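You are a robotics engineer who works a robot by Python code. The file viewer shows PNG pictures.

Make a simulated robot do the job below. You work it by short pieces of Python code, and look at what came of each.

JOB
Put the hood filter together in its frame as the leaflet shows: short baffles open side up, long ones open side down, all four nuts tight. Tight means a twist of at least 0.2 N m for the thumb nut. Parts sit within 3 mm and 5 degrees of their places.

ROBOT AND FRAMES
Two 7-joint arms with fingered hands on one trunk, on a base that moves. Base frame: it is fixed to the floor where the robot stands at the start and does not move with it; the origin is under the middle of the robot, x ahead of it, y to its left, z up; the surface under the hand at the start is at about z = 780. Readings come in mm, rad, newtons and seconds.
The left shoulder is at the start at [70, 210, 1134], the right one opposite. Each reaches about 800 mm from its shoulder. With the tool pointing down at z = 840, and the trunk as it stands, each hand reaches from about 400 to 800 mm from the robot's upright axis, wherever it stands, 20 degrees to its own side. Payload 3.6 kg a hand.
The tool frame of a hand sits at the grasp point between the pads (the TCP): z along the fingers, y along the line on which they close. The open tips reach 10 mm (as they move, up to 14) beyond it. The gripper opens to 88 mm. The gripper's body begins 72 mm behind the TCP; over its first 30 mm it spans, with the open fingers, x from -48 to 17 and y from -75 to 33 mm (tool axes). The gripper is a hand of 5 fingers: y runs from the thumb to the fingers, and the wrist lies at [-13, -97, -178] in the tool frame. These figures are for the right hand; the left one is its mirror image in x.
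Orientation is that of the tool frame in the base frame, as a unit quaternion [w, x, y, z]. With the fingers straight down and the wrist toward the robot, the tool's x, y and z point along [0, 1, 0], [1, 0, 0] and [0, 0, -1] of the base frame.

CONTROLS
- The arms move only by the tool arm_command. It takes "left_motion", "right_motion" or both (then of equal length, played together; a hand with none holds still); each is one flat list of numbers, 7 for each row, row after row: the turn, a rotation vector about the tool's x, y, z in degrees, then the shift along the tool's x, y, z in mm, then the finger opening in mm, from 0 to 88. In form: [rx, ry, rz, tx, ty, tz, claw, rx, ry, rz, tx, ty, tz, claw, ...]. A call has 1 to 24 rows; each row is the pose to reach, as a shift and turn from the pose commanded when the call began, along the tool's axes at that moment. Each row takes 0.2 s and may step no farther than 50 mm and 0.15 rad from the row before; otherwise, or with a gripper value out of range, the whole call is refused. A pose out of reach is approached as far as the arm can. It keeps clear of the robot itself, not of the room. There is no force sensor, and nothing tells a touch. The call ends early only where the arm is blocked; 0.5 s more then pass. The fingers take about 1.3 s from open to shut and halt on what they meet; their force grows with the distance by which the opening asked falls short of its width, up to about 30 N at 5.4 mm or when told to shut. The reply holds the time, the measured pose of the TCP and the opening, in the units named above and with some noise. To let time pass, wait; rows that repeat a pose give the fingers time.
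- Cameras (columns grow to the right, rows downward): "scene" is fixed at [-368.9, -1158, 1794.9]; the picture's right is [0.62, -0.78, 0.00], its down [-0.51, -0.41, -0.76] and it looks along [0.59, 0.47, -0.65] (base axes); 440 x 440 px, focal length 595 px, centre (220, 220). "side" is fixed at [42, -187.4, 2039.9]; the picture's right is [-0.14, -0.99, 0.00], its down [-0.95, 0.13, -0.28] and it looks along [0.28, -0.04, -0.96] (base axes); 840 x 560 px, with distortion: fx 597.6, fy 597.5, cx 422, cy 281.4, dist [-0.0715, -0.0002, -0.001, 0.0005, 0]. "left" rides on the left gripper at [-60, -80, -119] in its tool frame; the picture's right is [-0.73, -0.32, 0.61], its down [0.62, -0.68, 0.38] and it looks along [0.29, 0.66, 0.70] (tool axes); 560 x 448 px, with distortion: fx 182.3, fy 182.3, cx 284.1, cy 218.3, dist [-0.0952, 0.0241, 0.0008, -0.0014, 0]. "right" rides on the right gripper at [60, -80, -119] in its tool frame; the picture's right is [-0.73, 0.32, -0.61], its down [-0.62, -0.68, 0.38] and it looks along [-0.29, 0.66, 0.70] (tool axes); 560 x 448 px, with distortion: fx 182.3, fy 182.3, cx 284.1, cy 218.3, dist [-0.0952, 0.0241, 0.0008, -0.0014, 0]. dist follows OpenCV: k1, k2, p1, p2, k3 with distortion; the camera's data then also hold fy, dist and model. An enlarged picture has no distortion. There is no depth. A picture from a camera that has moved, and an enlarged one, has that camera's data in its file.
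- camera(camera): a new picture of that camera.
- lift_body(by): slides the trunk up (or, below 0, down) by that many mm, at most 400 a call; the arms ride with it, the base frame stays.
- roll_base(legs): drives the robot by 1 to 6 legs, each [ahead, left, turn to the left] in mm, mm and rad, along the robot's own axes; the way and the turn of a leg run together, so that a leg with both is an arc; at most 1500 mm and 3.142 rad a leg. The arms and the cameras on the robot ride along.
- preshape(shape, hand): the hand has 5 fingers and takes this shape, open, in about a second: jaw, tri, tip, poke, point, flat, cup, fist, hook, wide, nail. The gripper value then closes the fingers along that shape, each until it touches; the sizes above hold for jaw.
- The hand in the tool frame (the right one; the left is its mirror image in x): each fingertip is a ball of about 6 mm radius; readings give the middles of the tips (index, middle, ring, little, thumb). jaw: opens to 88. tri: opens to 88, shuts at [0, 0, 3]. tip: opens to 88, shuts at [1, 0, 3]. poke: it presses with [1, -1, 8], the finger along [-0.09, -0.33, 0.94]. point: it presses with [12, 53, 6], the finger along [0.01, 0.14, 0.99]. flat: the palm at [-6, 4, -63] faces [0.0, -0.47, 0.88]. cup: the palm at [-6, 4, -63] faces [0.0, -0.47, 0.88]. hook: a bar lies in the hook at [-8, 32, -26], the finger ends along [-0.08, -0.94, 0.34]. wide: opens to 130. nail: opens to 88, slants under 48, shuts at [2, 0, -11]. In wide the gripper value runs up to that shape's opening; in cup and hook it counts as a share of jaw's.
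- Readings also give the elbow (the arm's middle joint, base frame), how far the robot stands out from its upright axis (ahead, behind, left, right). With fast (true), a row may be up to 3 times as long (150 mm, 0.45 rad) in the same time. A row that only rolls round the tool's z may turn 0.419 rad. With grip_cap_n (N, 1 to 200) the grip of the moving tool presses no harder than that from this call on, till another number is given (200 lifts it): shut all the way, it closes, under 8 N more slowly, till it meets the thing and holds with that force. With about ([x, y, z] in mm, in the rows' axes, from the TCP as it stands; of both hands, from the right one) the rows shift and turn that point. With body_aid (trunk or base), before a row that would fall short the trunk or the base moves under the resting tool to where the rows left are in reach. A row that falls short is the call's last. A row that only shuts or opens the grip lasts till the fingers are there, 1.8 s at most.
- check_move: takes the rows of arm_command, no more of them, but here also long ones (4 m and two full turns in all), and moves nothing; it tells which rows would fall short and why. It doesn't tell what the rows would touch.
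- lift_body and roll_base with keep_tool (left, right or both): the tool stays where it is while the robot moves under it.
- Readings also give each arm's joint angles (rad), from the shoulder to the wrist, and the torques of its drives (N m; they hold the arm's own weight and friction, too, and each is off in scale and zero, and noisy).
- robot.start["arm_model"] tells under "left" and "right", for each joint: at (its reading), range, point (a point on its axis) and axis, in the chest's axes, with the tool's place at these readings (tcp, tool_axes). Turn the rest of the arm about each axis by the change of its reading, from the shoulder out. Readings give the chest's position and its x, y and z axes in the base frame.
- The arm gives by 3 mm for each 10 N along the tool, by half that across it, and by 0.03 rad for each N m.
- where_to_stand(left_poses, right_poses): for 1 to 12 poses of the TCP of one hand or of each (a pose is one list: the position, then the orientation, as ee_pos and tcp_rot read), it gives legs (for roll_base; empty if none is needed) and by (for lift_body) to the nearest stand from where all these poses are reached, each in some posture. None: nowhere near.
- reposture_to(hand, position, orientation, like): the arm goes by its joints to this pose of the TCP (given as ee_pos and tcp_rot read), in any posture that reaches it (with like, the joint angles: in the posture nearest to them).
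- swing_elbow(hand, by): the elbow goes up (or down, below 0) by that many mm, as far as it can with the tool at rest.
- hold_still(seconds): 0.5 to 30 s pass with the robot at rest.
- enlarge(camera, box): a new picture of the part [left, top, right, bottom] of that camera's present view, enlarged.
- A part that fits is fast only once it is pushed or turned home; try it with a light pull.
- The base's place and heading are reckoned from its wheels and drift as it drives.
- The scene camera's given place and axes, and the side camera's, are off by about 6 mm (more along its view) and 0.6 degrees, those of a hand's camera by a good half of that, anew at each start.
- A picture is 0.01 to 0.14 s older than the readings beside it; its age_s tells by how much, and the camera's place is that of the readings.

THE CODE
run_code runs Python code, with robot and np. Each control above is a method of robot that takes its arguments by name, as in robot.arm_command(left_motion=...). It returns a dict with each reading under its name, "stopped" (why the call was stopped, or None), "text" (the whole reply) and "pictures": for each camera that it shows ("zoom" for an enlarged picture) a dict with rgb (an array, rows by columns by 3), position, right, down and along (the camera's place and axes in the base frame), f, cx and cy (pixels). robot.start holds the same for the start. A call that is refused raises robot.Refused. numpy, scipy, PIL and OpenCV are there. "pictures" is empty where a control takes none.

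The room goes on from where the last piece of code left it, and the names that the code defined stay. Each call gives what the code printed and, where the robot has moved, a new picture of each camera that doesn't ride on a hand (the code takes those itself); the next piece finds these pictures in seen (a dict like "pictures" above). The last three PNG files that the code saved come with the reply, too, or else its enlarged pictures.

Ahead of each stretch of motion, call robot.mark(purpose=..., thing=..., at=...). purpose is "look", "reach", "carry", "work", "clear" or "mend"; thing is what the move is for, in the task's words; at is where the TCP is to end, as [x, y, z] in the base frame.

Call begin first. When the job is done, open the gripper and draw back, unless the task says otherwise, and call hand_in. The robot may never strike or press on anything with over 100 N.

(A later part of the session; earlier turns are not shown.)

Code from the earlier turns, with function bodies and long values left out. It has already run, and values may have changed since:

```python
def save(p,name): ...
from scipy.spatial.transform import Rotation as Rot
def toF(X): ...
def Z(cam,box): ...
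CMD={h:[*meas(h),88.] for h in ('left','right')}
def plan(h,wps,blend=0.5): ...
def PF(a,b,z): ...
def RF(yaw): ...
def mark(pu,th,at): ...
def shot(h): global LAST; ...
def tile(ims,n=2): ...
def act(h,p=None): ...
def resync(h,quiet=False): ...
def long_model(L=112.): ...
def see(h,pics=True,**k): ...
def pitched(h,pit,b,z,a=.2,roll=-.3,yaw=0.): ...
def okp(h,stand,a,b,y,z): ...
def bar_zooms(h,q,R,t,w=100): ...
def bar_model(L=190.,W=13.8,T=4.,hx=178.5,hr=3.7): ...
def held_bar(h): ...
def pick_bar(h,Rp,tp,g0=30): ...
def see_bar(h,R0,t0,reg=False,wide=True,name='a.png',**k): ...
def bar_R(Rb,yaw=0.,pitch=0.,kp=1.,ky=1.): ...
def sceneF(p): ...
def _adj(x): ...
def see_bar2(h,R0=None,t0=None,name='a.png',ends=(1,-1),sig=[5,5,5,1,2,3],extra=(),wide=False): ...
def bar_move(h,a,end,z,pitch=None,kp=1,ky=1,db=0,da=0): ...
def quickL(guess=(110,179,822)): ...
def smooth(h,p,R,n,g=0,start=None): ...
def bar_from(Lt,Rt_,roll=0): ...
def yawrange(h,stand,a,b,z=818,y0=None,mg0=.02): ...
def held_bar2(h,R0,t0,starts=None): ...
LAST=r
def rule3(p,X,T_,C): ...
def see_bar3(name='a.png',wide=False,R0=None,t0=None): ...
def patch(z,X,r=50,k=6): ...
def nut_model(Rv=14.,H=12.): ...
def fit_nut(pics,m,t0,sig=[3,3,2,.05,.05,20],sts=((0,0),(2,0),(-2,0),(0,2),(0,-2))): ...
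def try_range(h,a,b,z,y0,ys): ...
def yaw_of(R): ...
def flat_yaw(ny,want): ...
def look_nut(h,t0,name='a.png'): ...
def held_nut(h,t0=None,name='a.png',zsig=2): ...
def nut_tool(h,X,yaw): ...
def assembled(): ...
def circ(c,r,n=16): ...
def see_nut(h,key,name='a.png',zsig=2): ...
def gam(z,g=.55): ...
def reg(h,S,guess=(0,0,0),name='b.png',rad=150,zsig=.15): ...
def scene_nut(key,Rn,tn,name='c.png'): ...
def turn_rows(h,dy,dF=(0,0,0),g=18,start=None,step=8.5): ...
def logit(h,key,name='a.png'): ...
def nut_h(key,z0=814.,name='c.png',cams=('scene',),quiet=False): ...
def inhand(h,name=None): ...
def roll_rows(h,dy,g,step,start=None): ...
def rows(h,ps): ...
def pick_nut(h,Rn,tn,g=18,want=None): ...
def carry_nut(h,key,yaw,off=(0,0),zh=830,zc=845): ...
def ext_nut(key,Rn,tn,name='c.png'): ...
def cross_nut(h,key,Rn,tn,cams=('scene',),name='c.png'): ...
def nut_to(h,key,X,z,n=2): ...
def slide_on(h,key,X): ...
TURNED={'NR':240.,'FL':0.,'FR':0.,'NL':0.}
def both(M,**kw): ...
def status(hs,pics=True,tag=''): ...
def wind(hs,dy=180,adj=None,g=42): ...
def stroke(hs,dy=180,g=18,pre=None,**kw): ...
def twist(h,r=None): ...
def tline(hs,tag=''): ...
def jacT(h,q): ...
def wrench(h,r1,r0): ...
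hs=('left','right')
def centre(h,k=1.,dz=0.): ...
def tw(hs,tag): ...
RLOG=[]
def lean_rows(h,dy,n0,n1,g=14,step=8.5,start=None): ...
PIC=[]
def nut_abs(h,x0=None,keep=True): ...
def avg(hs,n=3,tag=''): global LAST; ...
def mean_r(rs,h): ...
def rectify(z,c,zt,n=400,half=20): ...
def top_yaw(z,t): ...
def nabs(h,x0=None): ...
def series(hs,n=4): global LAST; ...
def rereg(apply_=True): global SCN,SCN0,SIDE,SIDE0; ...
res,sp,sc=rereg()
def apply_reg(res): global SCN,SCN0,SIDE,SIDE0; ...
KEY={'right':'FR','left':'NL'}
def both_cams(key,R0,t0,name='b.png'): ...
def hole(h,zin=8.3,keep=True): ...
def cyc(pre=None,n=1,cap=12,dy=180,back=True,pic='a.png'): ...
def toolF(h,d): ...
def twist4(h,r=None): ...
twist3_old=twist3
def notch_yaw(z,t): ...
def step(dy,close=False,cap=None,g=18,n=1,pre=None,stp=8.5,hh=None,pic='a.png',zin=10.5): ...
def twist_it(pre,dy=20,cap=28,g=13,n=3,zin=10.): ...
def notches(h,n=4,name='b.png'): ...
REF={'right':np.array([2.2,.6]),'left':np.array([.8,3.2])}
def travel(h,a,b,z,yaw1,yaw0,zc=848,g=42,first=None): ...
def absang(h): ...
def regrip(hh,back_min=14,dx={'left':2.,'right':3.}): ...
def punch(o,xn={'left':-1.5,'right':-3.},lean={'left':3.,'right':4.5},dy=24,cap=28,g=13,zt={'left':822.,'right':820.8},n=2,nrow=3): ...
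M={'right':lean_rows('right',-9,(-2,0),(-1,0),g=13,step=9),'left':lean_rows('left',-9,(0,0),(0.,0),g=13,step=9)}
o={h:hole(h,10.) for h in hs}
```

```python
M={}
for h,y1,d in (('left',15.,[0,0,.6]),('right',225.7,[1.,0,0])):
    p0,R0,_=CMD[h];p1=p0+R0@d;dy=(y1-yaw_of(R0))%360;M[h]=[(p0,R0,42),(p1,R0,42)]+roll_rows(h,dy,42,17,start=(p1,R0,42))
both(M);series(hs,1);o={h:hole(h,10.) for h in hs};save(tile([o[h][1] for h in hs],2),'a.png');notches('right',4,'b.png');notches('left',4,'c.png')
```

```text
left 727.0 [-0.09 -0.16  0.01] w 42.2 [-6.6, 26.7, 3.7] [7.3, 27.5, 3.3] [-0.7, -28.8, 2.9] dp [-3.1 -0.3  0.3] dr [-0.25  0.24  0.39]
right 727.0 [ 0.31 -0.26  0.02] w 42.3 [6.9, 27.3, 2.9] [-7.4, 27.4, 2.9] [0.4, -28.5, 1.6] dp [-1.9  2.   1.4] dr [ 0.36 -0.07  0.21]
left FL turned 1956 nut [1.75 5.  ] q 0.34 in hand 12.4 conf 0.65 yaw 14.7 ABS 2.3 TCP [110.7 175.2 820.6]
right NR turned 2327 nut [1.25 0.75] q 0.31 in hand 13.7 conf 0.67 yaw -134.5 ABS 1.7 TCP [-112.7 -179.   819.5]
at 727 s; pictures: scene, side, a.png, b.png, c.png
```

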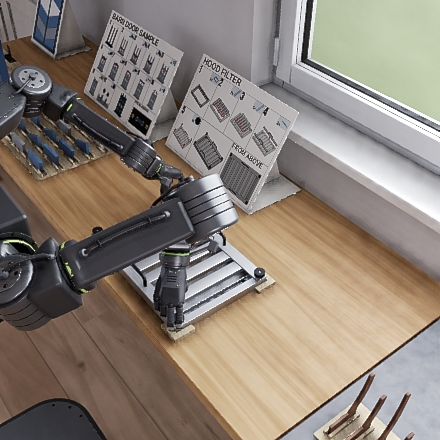

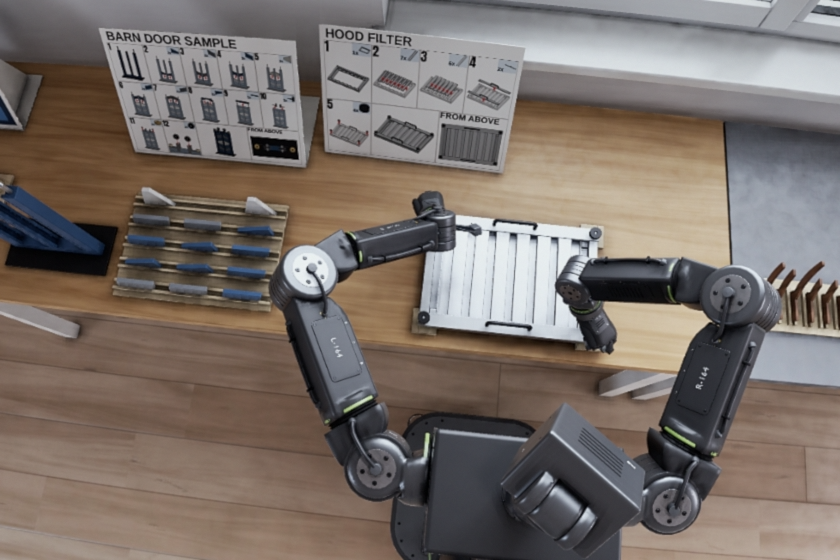

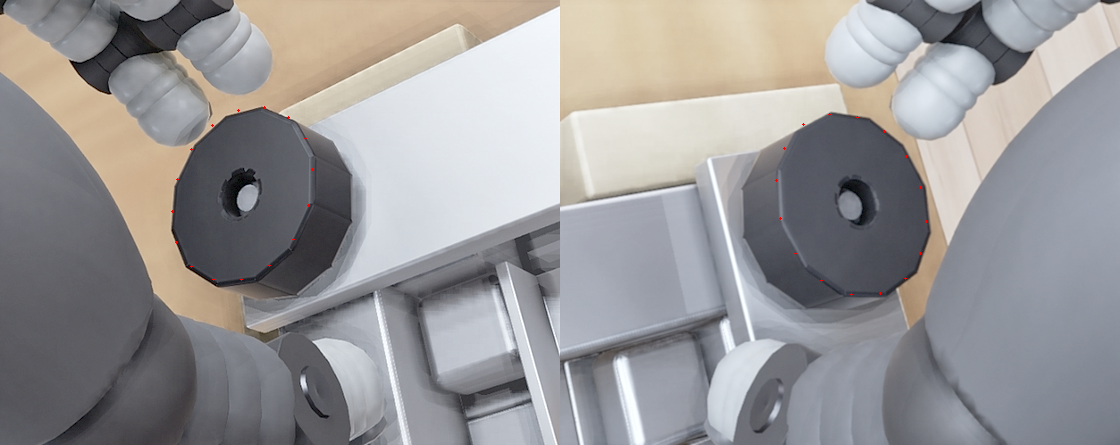

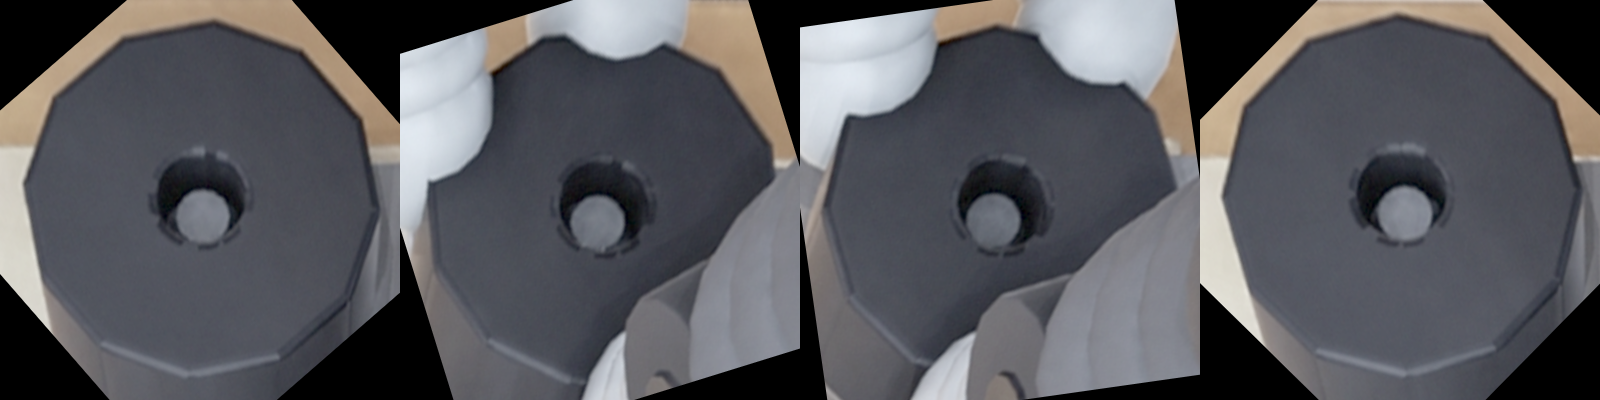

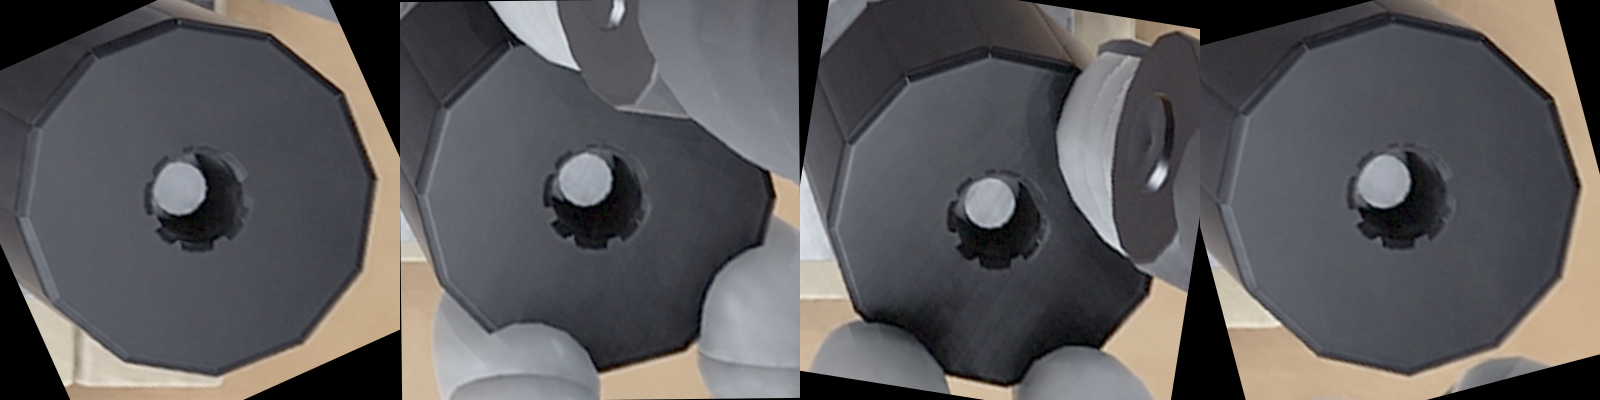

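```python
oo=punch(o,xn={'left':.8,'right':-3.},lean={'left':1.2,'right':4.5},zt={'left':821.8,'right':820.8})
```

```text
left 729.5 [-1.59  0.75  0.12] w 18.6 [-7.1, 17.0, 3.2] [8.0, 15.4, 1.6] [-7.5, -12.8, 2.2] dp [-0.7  0.6  1.2] dr [-0.29  0.22 -0.37]
left 730.1 [-1.76  0.64  0.16] w 18.7 [-6.6, 17.9, 3.1] [8.0, 15.4, 1.6] [-5.8, -12.3, 1.8] dp [0.4 0.1 1.6] dr [-0.29  0.22 -0.47]
right 729.5 [ 2.28 -0.48  0.01] w 13.0 [11.7, 14.0, 3.5] [-9.7, 10.1, 2.2] [0.7, -12.5, 1.1] dp [-2.9  2.1  1.1] dr [-0.09  0.08 -0.13]
right 730.1 [ 1.15 -1.42  0.03] w 16.5 [9.1, 15.7, 4.9] [-7.1, 11.2, 2.9] [0.8, -13.9, 1.6] dp [-1.8  2.1 -0.4] dr [-0.09  0.08 -0.13]
left FL turned 1980 nut [-0.25  4.  ] q 0.20 in hand 21.9 conf 0.53 yaw -8.5 ABS 29.7 TCP [113.  177.4 822. ]
right NR turned 2351 nut [ 7.   -0.75] q 0.20 in hand 22.5 conf 0.42 yaw -158.2 ABS 29.3 TCP [-114.6 -176.8  822.6]
at 730 s; pictures: scene, side, a.png
```

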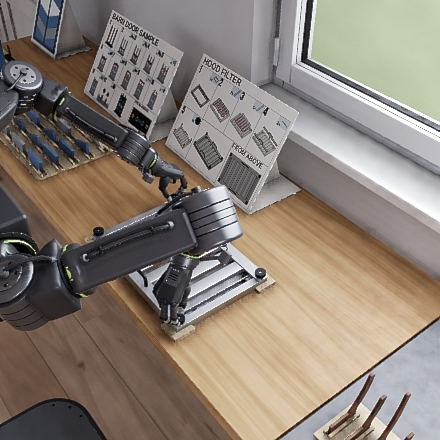

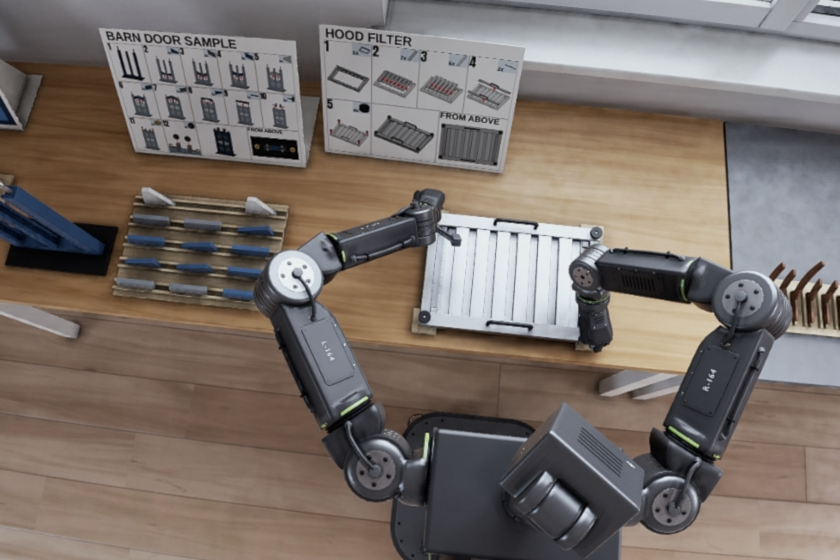

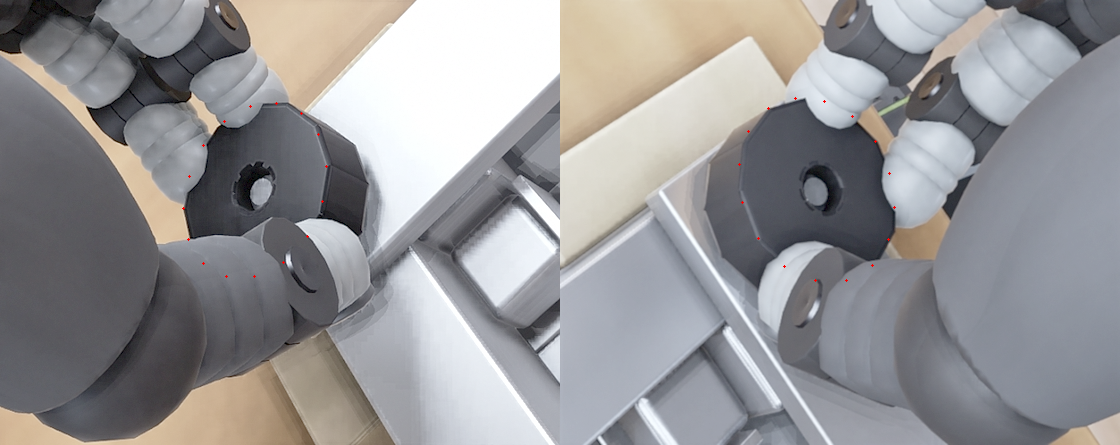

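```python
ps=[(p-[0,0,.6],R,g) for p,R,g in lean_rows('left',-4,(0,0),(3.5,0),g=13,step=2)];TURNED['FL']+=4
both({'left':ps,'right':[(CMD['right'][0],CMD['right'][1],13),(CMD['right'][0],CMD['right'][1],13)]});series(hs,2);o={h:hole(h,10.) for h in hs};save(tile([o[h][1] for h in hs],2),'a.png')
for r in RLOG[-4:]: print(r['t'],r['left_joint torques'],twist3_old('left',r).round(2))
```

```text
left 731.4 [-4.77 -0.68  0.32] w 18.9 [-5.3, 16.8, 3.1] [7.7, 15.9, 2.5] [-3.6, -13.1, 2.0] dp [1.5 1.5 1. ] dr [-0.38  0.17 -0.56]
left 731.9 [-4.06 -0.67  0.33] w 18.4 [-8.5, 17.1, 3.3] [8.6, 16.2, 2.9] [-2.4, -13.0, 2.1] dp [0.9 1.4 1. ] dr [-0.47  0.11 -0.56]
right 731.4 [ 0.67 -2.6   0.08] w 13.8 [9.1, 15.7, 4.9] [-7.1, 11.2, 2.9] [0.8, -13.9, 1.6] dp [-1.5  1.7 -0.8] dr [-0.09  0.08 -0.13]
right 731.9 [ 0.81 -2.33  0.03] w 15.6 [8.0, 15.6, 3.8] [-7.1, 11.2, 2.9] [0.8, -13.9, 1.6] dp [-1.5  1.9 -0.6] dr [-0.09  0.08 -0.13]
left FL turned 1984 nut [2.   3.75] q 0.20 in hand 22.8 conf 0.43 yaw -12.5 ABS 24.7 TCP [112.2 174.  822.4]
right NR turned 2351 nut [ 7.5 -1. ] q 0.21 in hand 22.4 conf 0.43 yaw -158.1 ABS 29.5 TCP [-114.4 -176.6  822.7]
729.5 [17.24, -2.34, 8.13, -0.17, -0.49, 0.86, -0.06] [-2.26  4.56  0.24]
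730.1 [17.24, -2.38, 8.04, -0.01, -0.49, 0.94, -0.09] [-2.58  4.49  0.28]
731.4 [15.43, -3.47, 8.18, 2.58, 0.13, 1.9, -0.14] [-7.83  2.06  0.52]
731.9 [16.01, -3.12, 7.89, 2.03, 0.02, 1.69, -0.17] [-6.62  2.26  0.51]
at 732 s; pictures: scene, side, a.png
```

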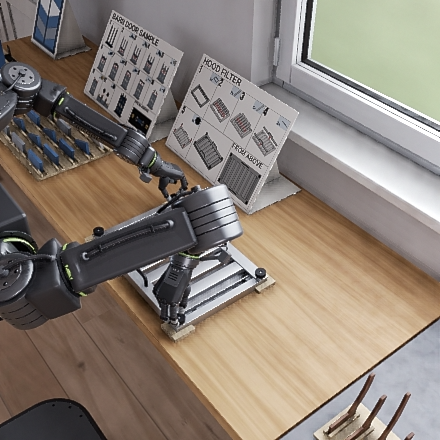

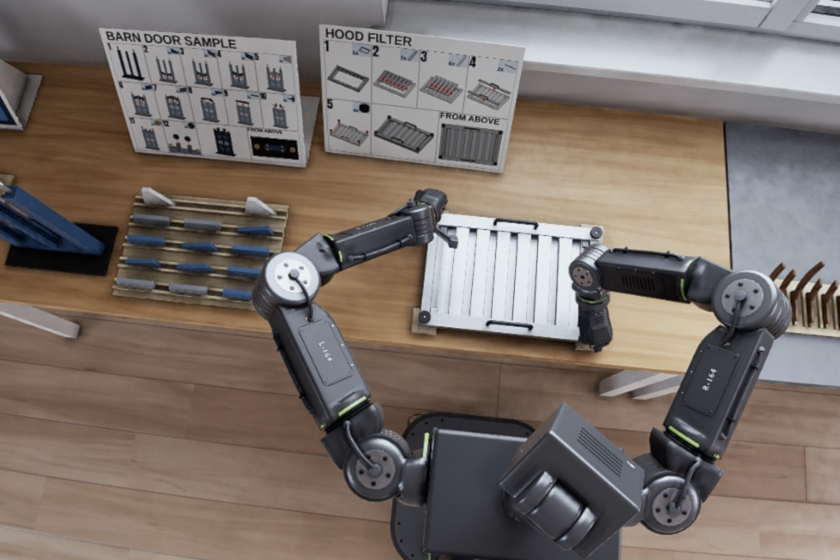

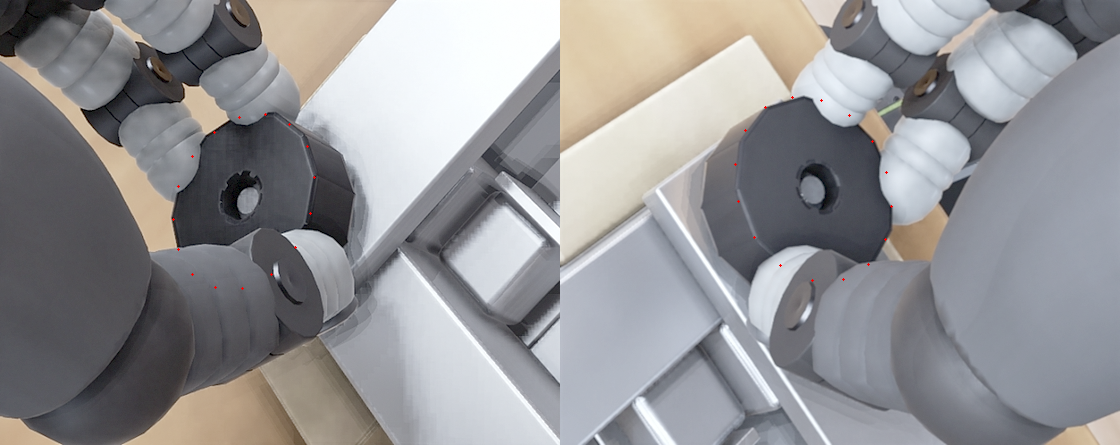

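```python
M={}
for h,(a,b),y1 in (('left',(40,290),-25),('right',(-150,-290),175)):
    p0,R0,_=CMD[h];p1=PF(a,b,950)
    M[h]=[(p0,R0,44)]+plan(h,[(p0+[0,0,35],R0,44,16),(p1,RF(y1),50,28)],blend=.6);M[h]=[(p,R,max(g,44)) for p,R,g in M[h]]
mark('clear','thumb nut',M['right'][-1][0])
both(M);print(LAST['text'])
sp=[Z('side',b) for b in ([400,190,620,360],)];save(sp[0]['rgb'],'a.png')
save(Z('scene',[75,170,295,350])['rgb'],'b.png')
```

```text
Traceback (most recent call last):
  File "code261", line 6, in <module>
    both(M);print(LAST['text'])
    ~~~~^^^
  File "code176", line 6, in both
    r=robot.check_move(**{h+'_motion':rows(h,v) for h,v in M.items()});assert 'every row' in r['text'],r['text'][:700]
                                                                              ^^^^^^^^^^^^^^^^^^^^^^^^
AssertionError: right hand would fall short: row 7, 8, 9, 10 (row 7: joint 3, 6 at its end (1 is at the shoulder); short by 20.0 mm and 0.052 rad; another posture of the arm reaches the last pose; with body_aid the robot looks for a place from which the rows are in reach)
left fingertips at the last pose, as now bent (base frame): [[503.0, -174.0, 946.0], [514.0, -160.0, 946.0], [506.0, -138.0, 1004.0], [511.0, -130.0, 1008.0], [484.0, -151.0, 947.0]]
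right fingertips at the last pose, as now bent (base frame): [[153.0, -675.0, 946.0], [163.0, -662.0, 947.0], [180.0, -654.0, 1005.0], [186.0, -645.0, 1009.0], [184.0, -679.0, 948.0]]
at 732 s; pictures: scene, side
```

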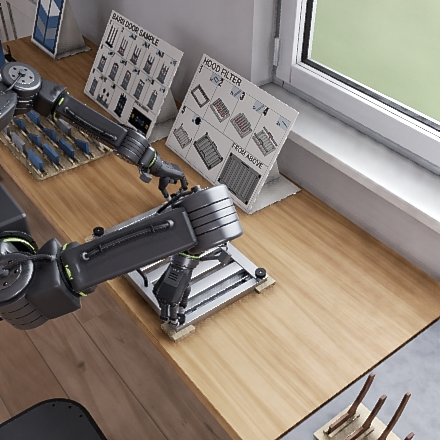

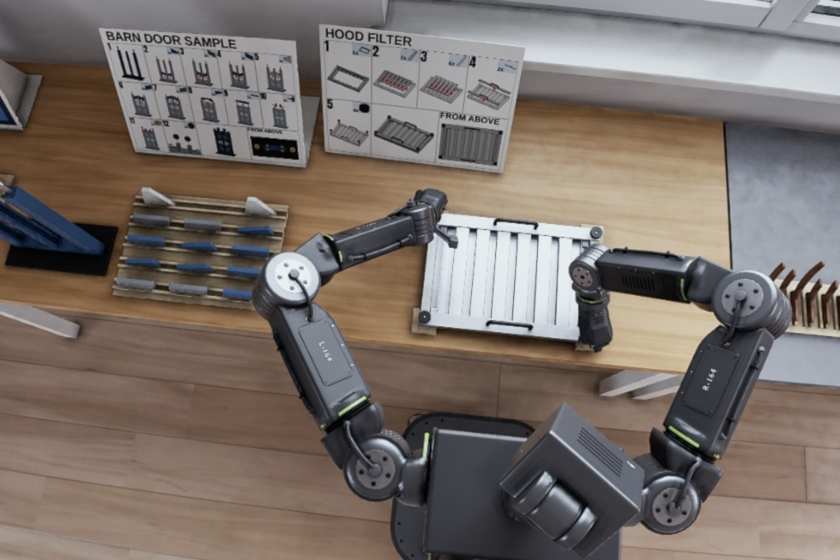

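```python
def clear_rows(h,a,b,z,y1):
    p0,R0,_=CMD[h];ps=[(p0,R0,44)]+plan(h,[(p0+[0,0,35],R0,44,16),(PF(a,b,z),RF(y1),50,28)],blend=.6);return [(p,R,max(g,44)) for p,R,g in ps]
ok=None
for a,b,z,y in ((-150,-290,905,150),(-130,-290,900,160),(-120,-290,890,170),(-120,-280,880,180)):
    ps=clear_rows('right',a,b,z,y);r=robot.check_move(right_motion=rows('right',ps))
    if 'every row' in r['text']: ok=ps;print(a,b,z,y);break
M={'right':ok,'left':clear_rows('left',40,290,920,-25)}
mark('clear','thumb nut',ok[-1][0])
both(M);print(LAST['text'])
save(Z('side',[400,190,620,360])['rgb'],'a.png')
save(Z('scene',[75,170,295,350])['rgb'],'b.png')
```

```text
Traceback (most recent call last):
  File "code262", line 8, in <module>
    mark('clear','thumb nut',ok[-1][0])
                             ~~^^^^
TypeError: 'NoneType' object is not subscriptable
at 732 s; pictures: scene, side
```

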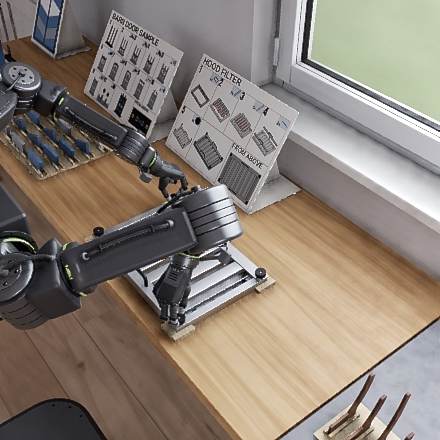

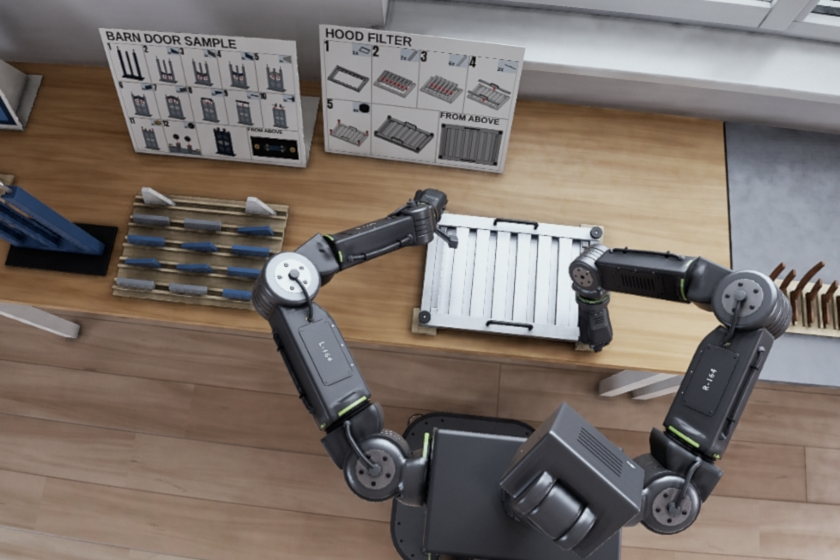

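```python
mark('clear','thumb nut',CMD['right'][0]+[0,0,150])
both({h:[(CMD[h][0],CMD[h][1],50)] for h in hs})
o={h:hole(h,10.) for h in hs}
LAST=robot.lift_body(by=150);print(LAST['text'])
for h in hs: resync(h)
save(Z('side',[400,190,620,360])['rgb'],'a.png')
save(Z('scene',[75,170,295,350])['rgb'],'b.png')
save(tile([shot(h)['rgb'] for h in hs],2),'c.png')
```

```text
left FL turned 1984 nut [4.25 4.75] q 0.34 in hand 21.6 conf 0.59 yaw -13.2 ABS 25.2 TCP [111.3 173.1 822.8]
right NR turned 2351 nut [ 6.5 -0.5] q 0.29 in hand 22.1 conf 0.59 yaw -158.2 ABS 29.7 TCP [-112.8 -177.   820.7]
t: 736.1
left_ee_pos: [537.6, -285.9, 970.6]
left_tcp_rot: [0.001, 0.853, 0.522, 0.001]
left_gripper_width: 50.3
left_shape: tri
left_fingertips: [[-7.3, 31.4, 2.9], [7.1, 31.7, 3.6], [20.9, -5.8, -47.0], [29.9, -7.2, -52.3], [0.1, -32.3, 2.9]]
left_joint angles: [1.717, 0.698, -2.161, 1.651, 0.976, -0.644, 1.131]
left_joint torques: [15.96, -1.13, 6.81, -1.0, -0.23, 0.23, -0.05]
left_elbow: [322.4, -11.1, 1287.8]
right_ee_pos: [234.5, -572.3, 971.5]
right_tcp_rot: [0.0, 0.755, -0.656, 0.001]
right_gripper_width: 48.9
right_shape: tri
right_fingertips: [[7.4, 30.9, 3.4], [-6.6, 31.2, 2.7], [-21.4, -6.2, -47.3], [-30.9, -6.8, -51.6], [0.1, -31.3, 1.9]]
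right_joint angles: [1.925, 0.426, -2.438, 1.838, 2.225, -1.323, -2.564]
right_joint torques: [12.22, -0.54, 2.46, -1.79, 0.23, -0.29, 0.0]
right_elbow: [175.4, -704.1, 1344.1]
trunk travel left (down, up): [-802.0, 138.0]
robot x, y, heading: [-88.5, -309.8, -0.243]
stands out: [659.0, 267.0, 467.0, 393.0]
chest position: [-81.5, -310.3, 1266.8]
chest axes: [[0.9709, -0.2394, -0.0034], [0.2394, 0.9709, -0.0003], [0.0034, -0.0005, 1.0]]
left actual F [111.19  171.643 971.253] off [ -0.115  -2.124 149.379] [-0.056 -0.183 -0.31 ]
right actual F [-114.087 -178.023  972.01 ] off [ -1.69   -0.645 150.027] [-0.02  -0.048  0.105]
at 736 s; pictures: scene, side, a.png, b.png, c.png
```

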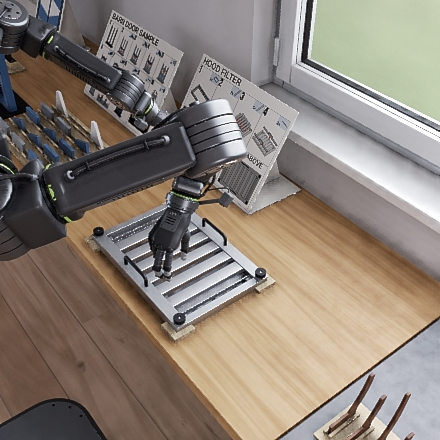

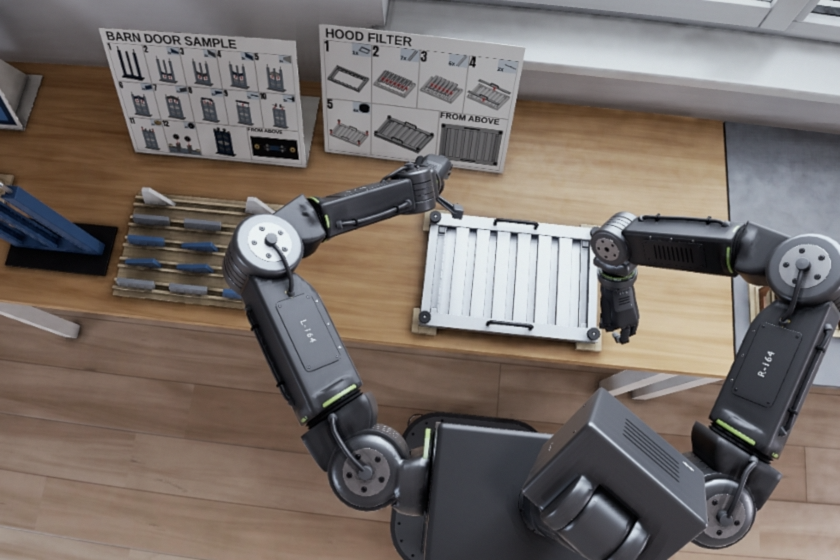

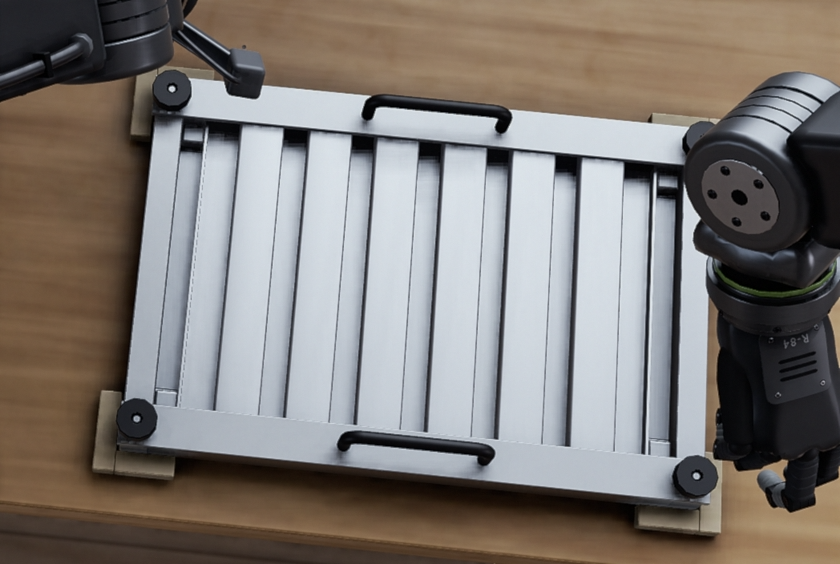

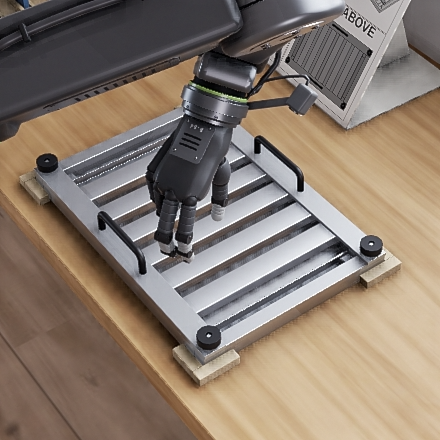

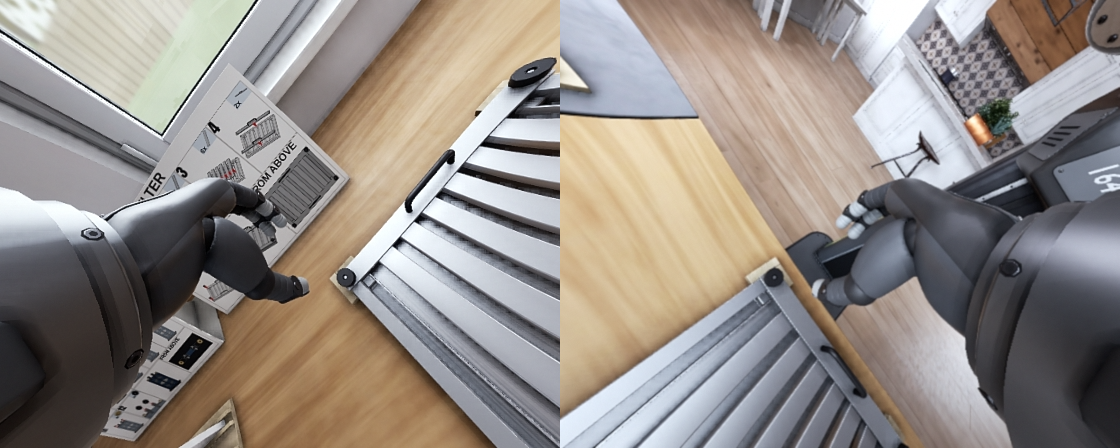

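```python
from PIL import Image
r1 = robot.camera(camera="side")
r2 = robot.camera(camera="scene")
Image.fromarray(r1["pictures"]["side"]["rgb"]).save("final_side.png")
Image.fromarray(r2["pictures"]["scene"]["rgb"]).resize((880,880), Image.LANCZOS).save("final_scene.png")
print(r2["text"][:1500])
```

```text
taken
at 736 s; pictures: final_side.png, final_scene.png
```

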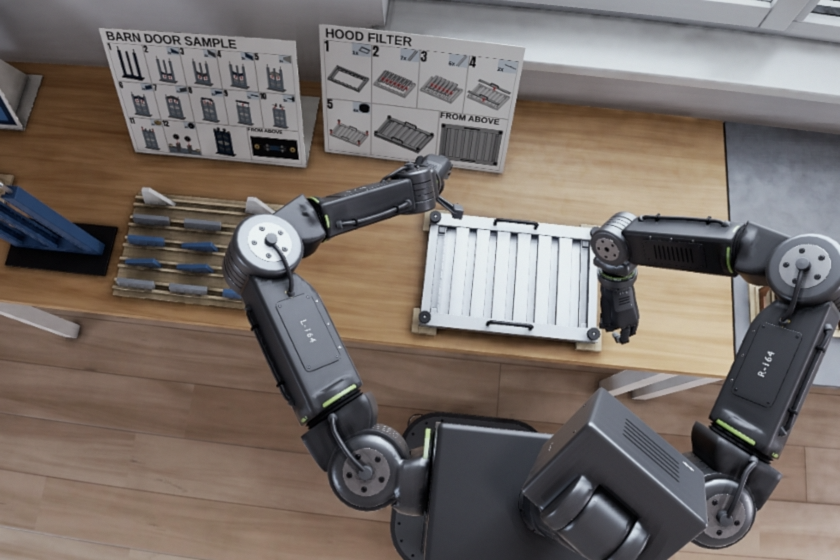

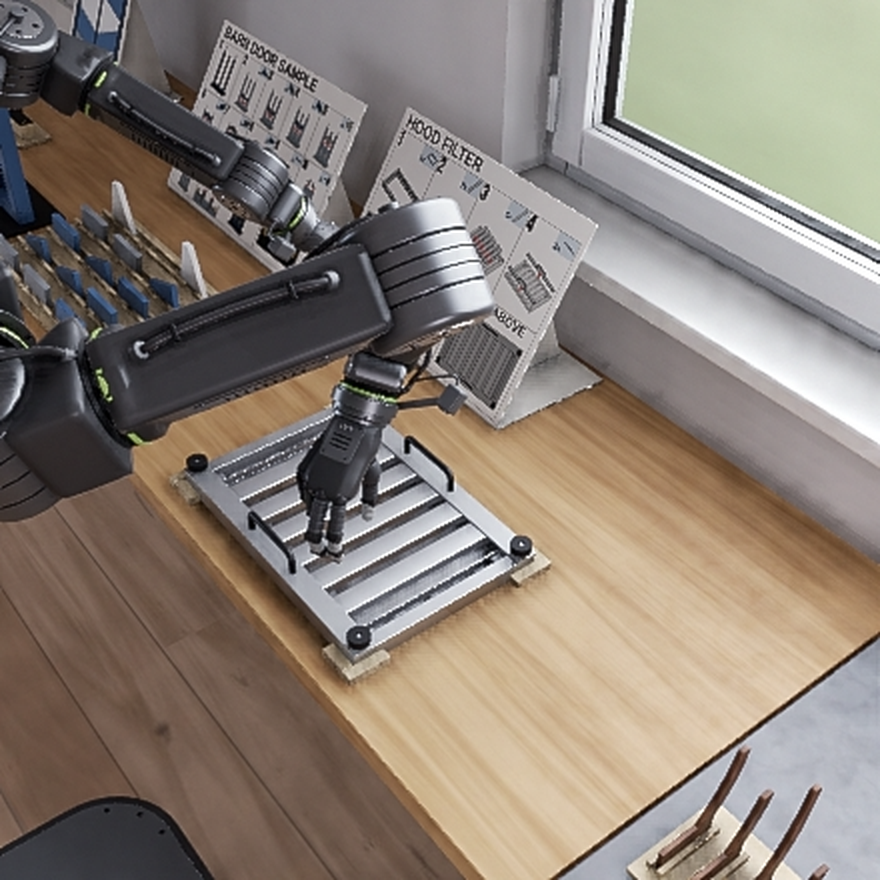

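Request:
hand_in()

```text
Handed in.
```

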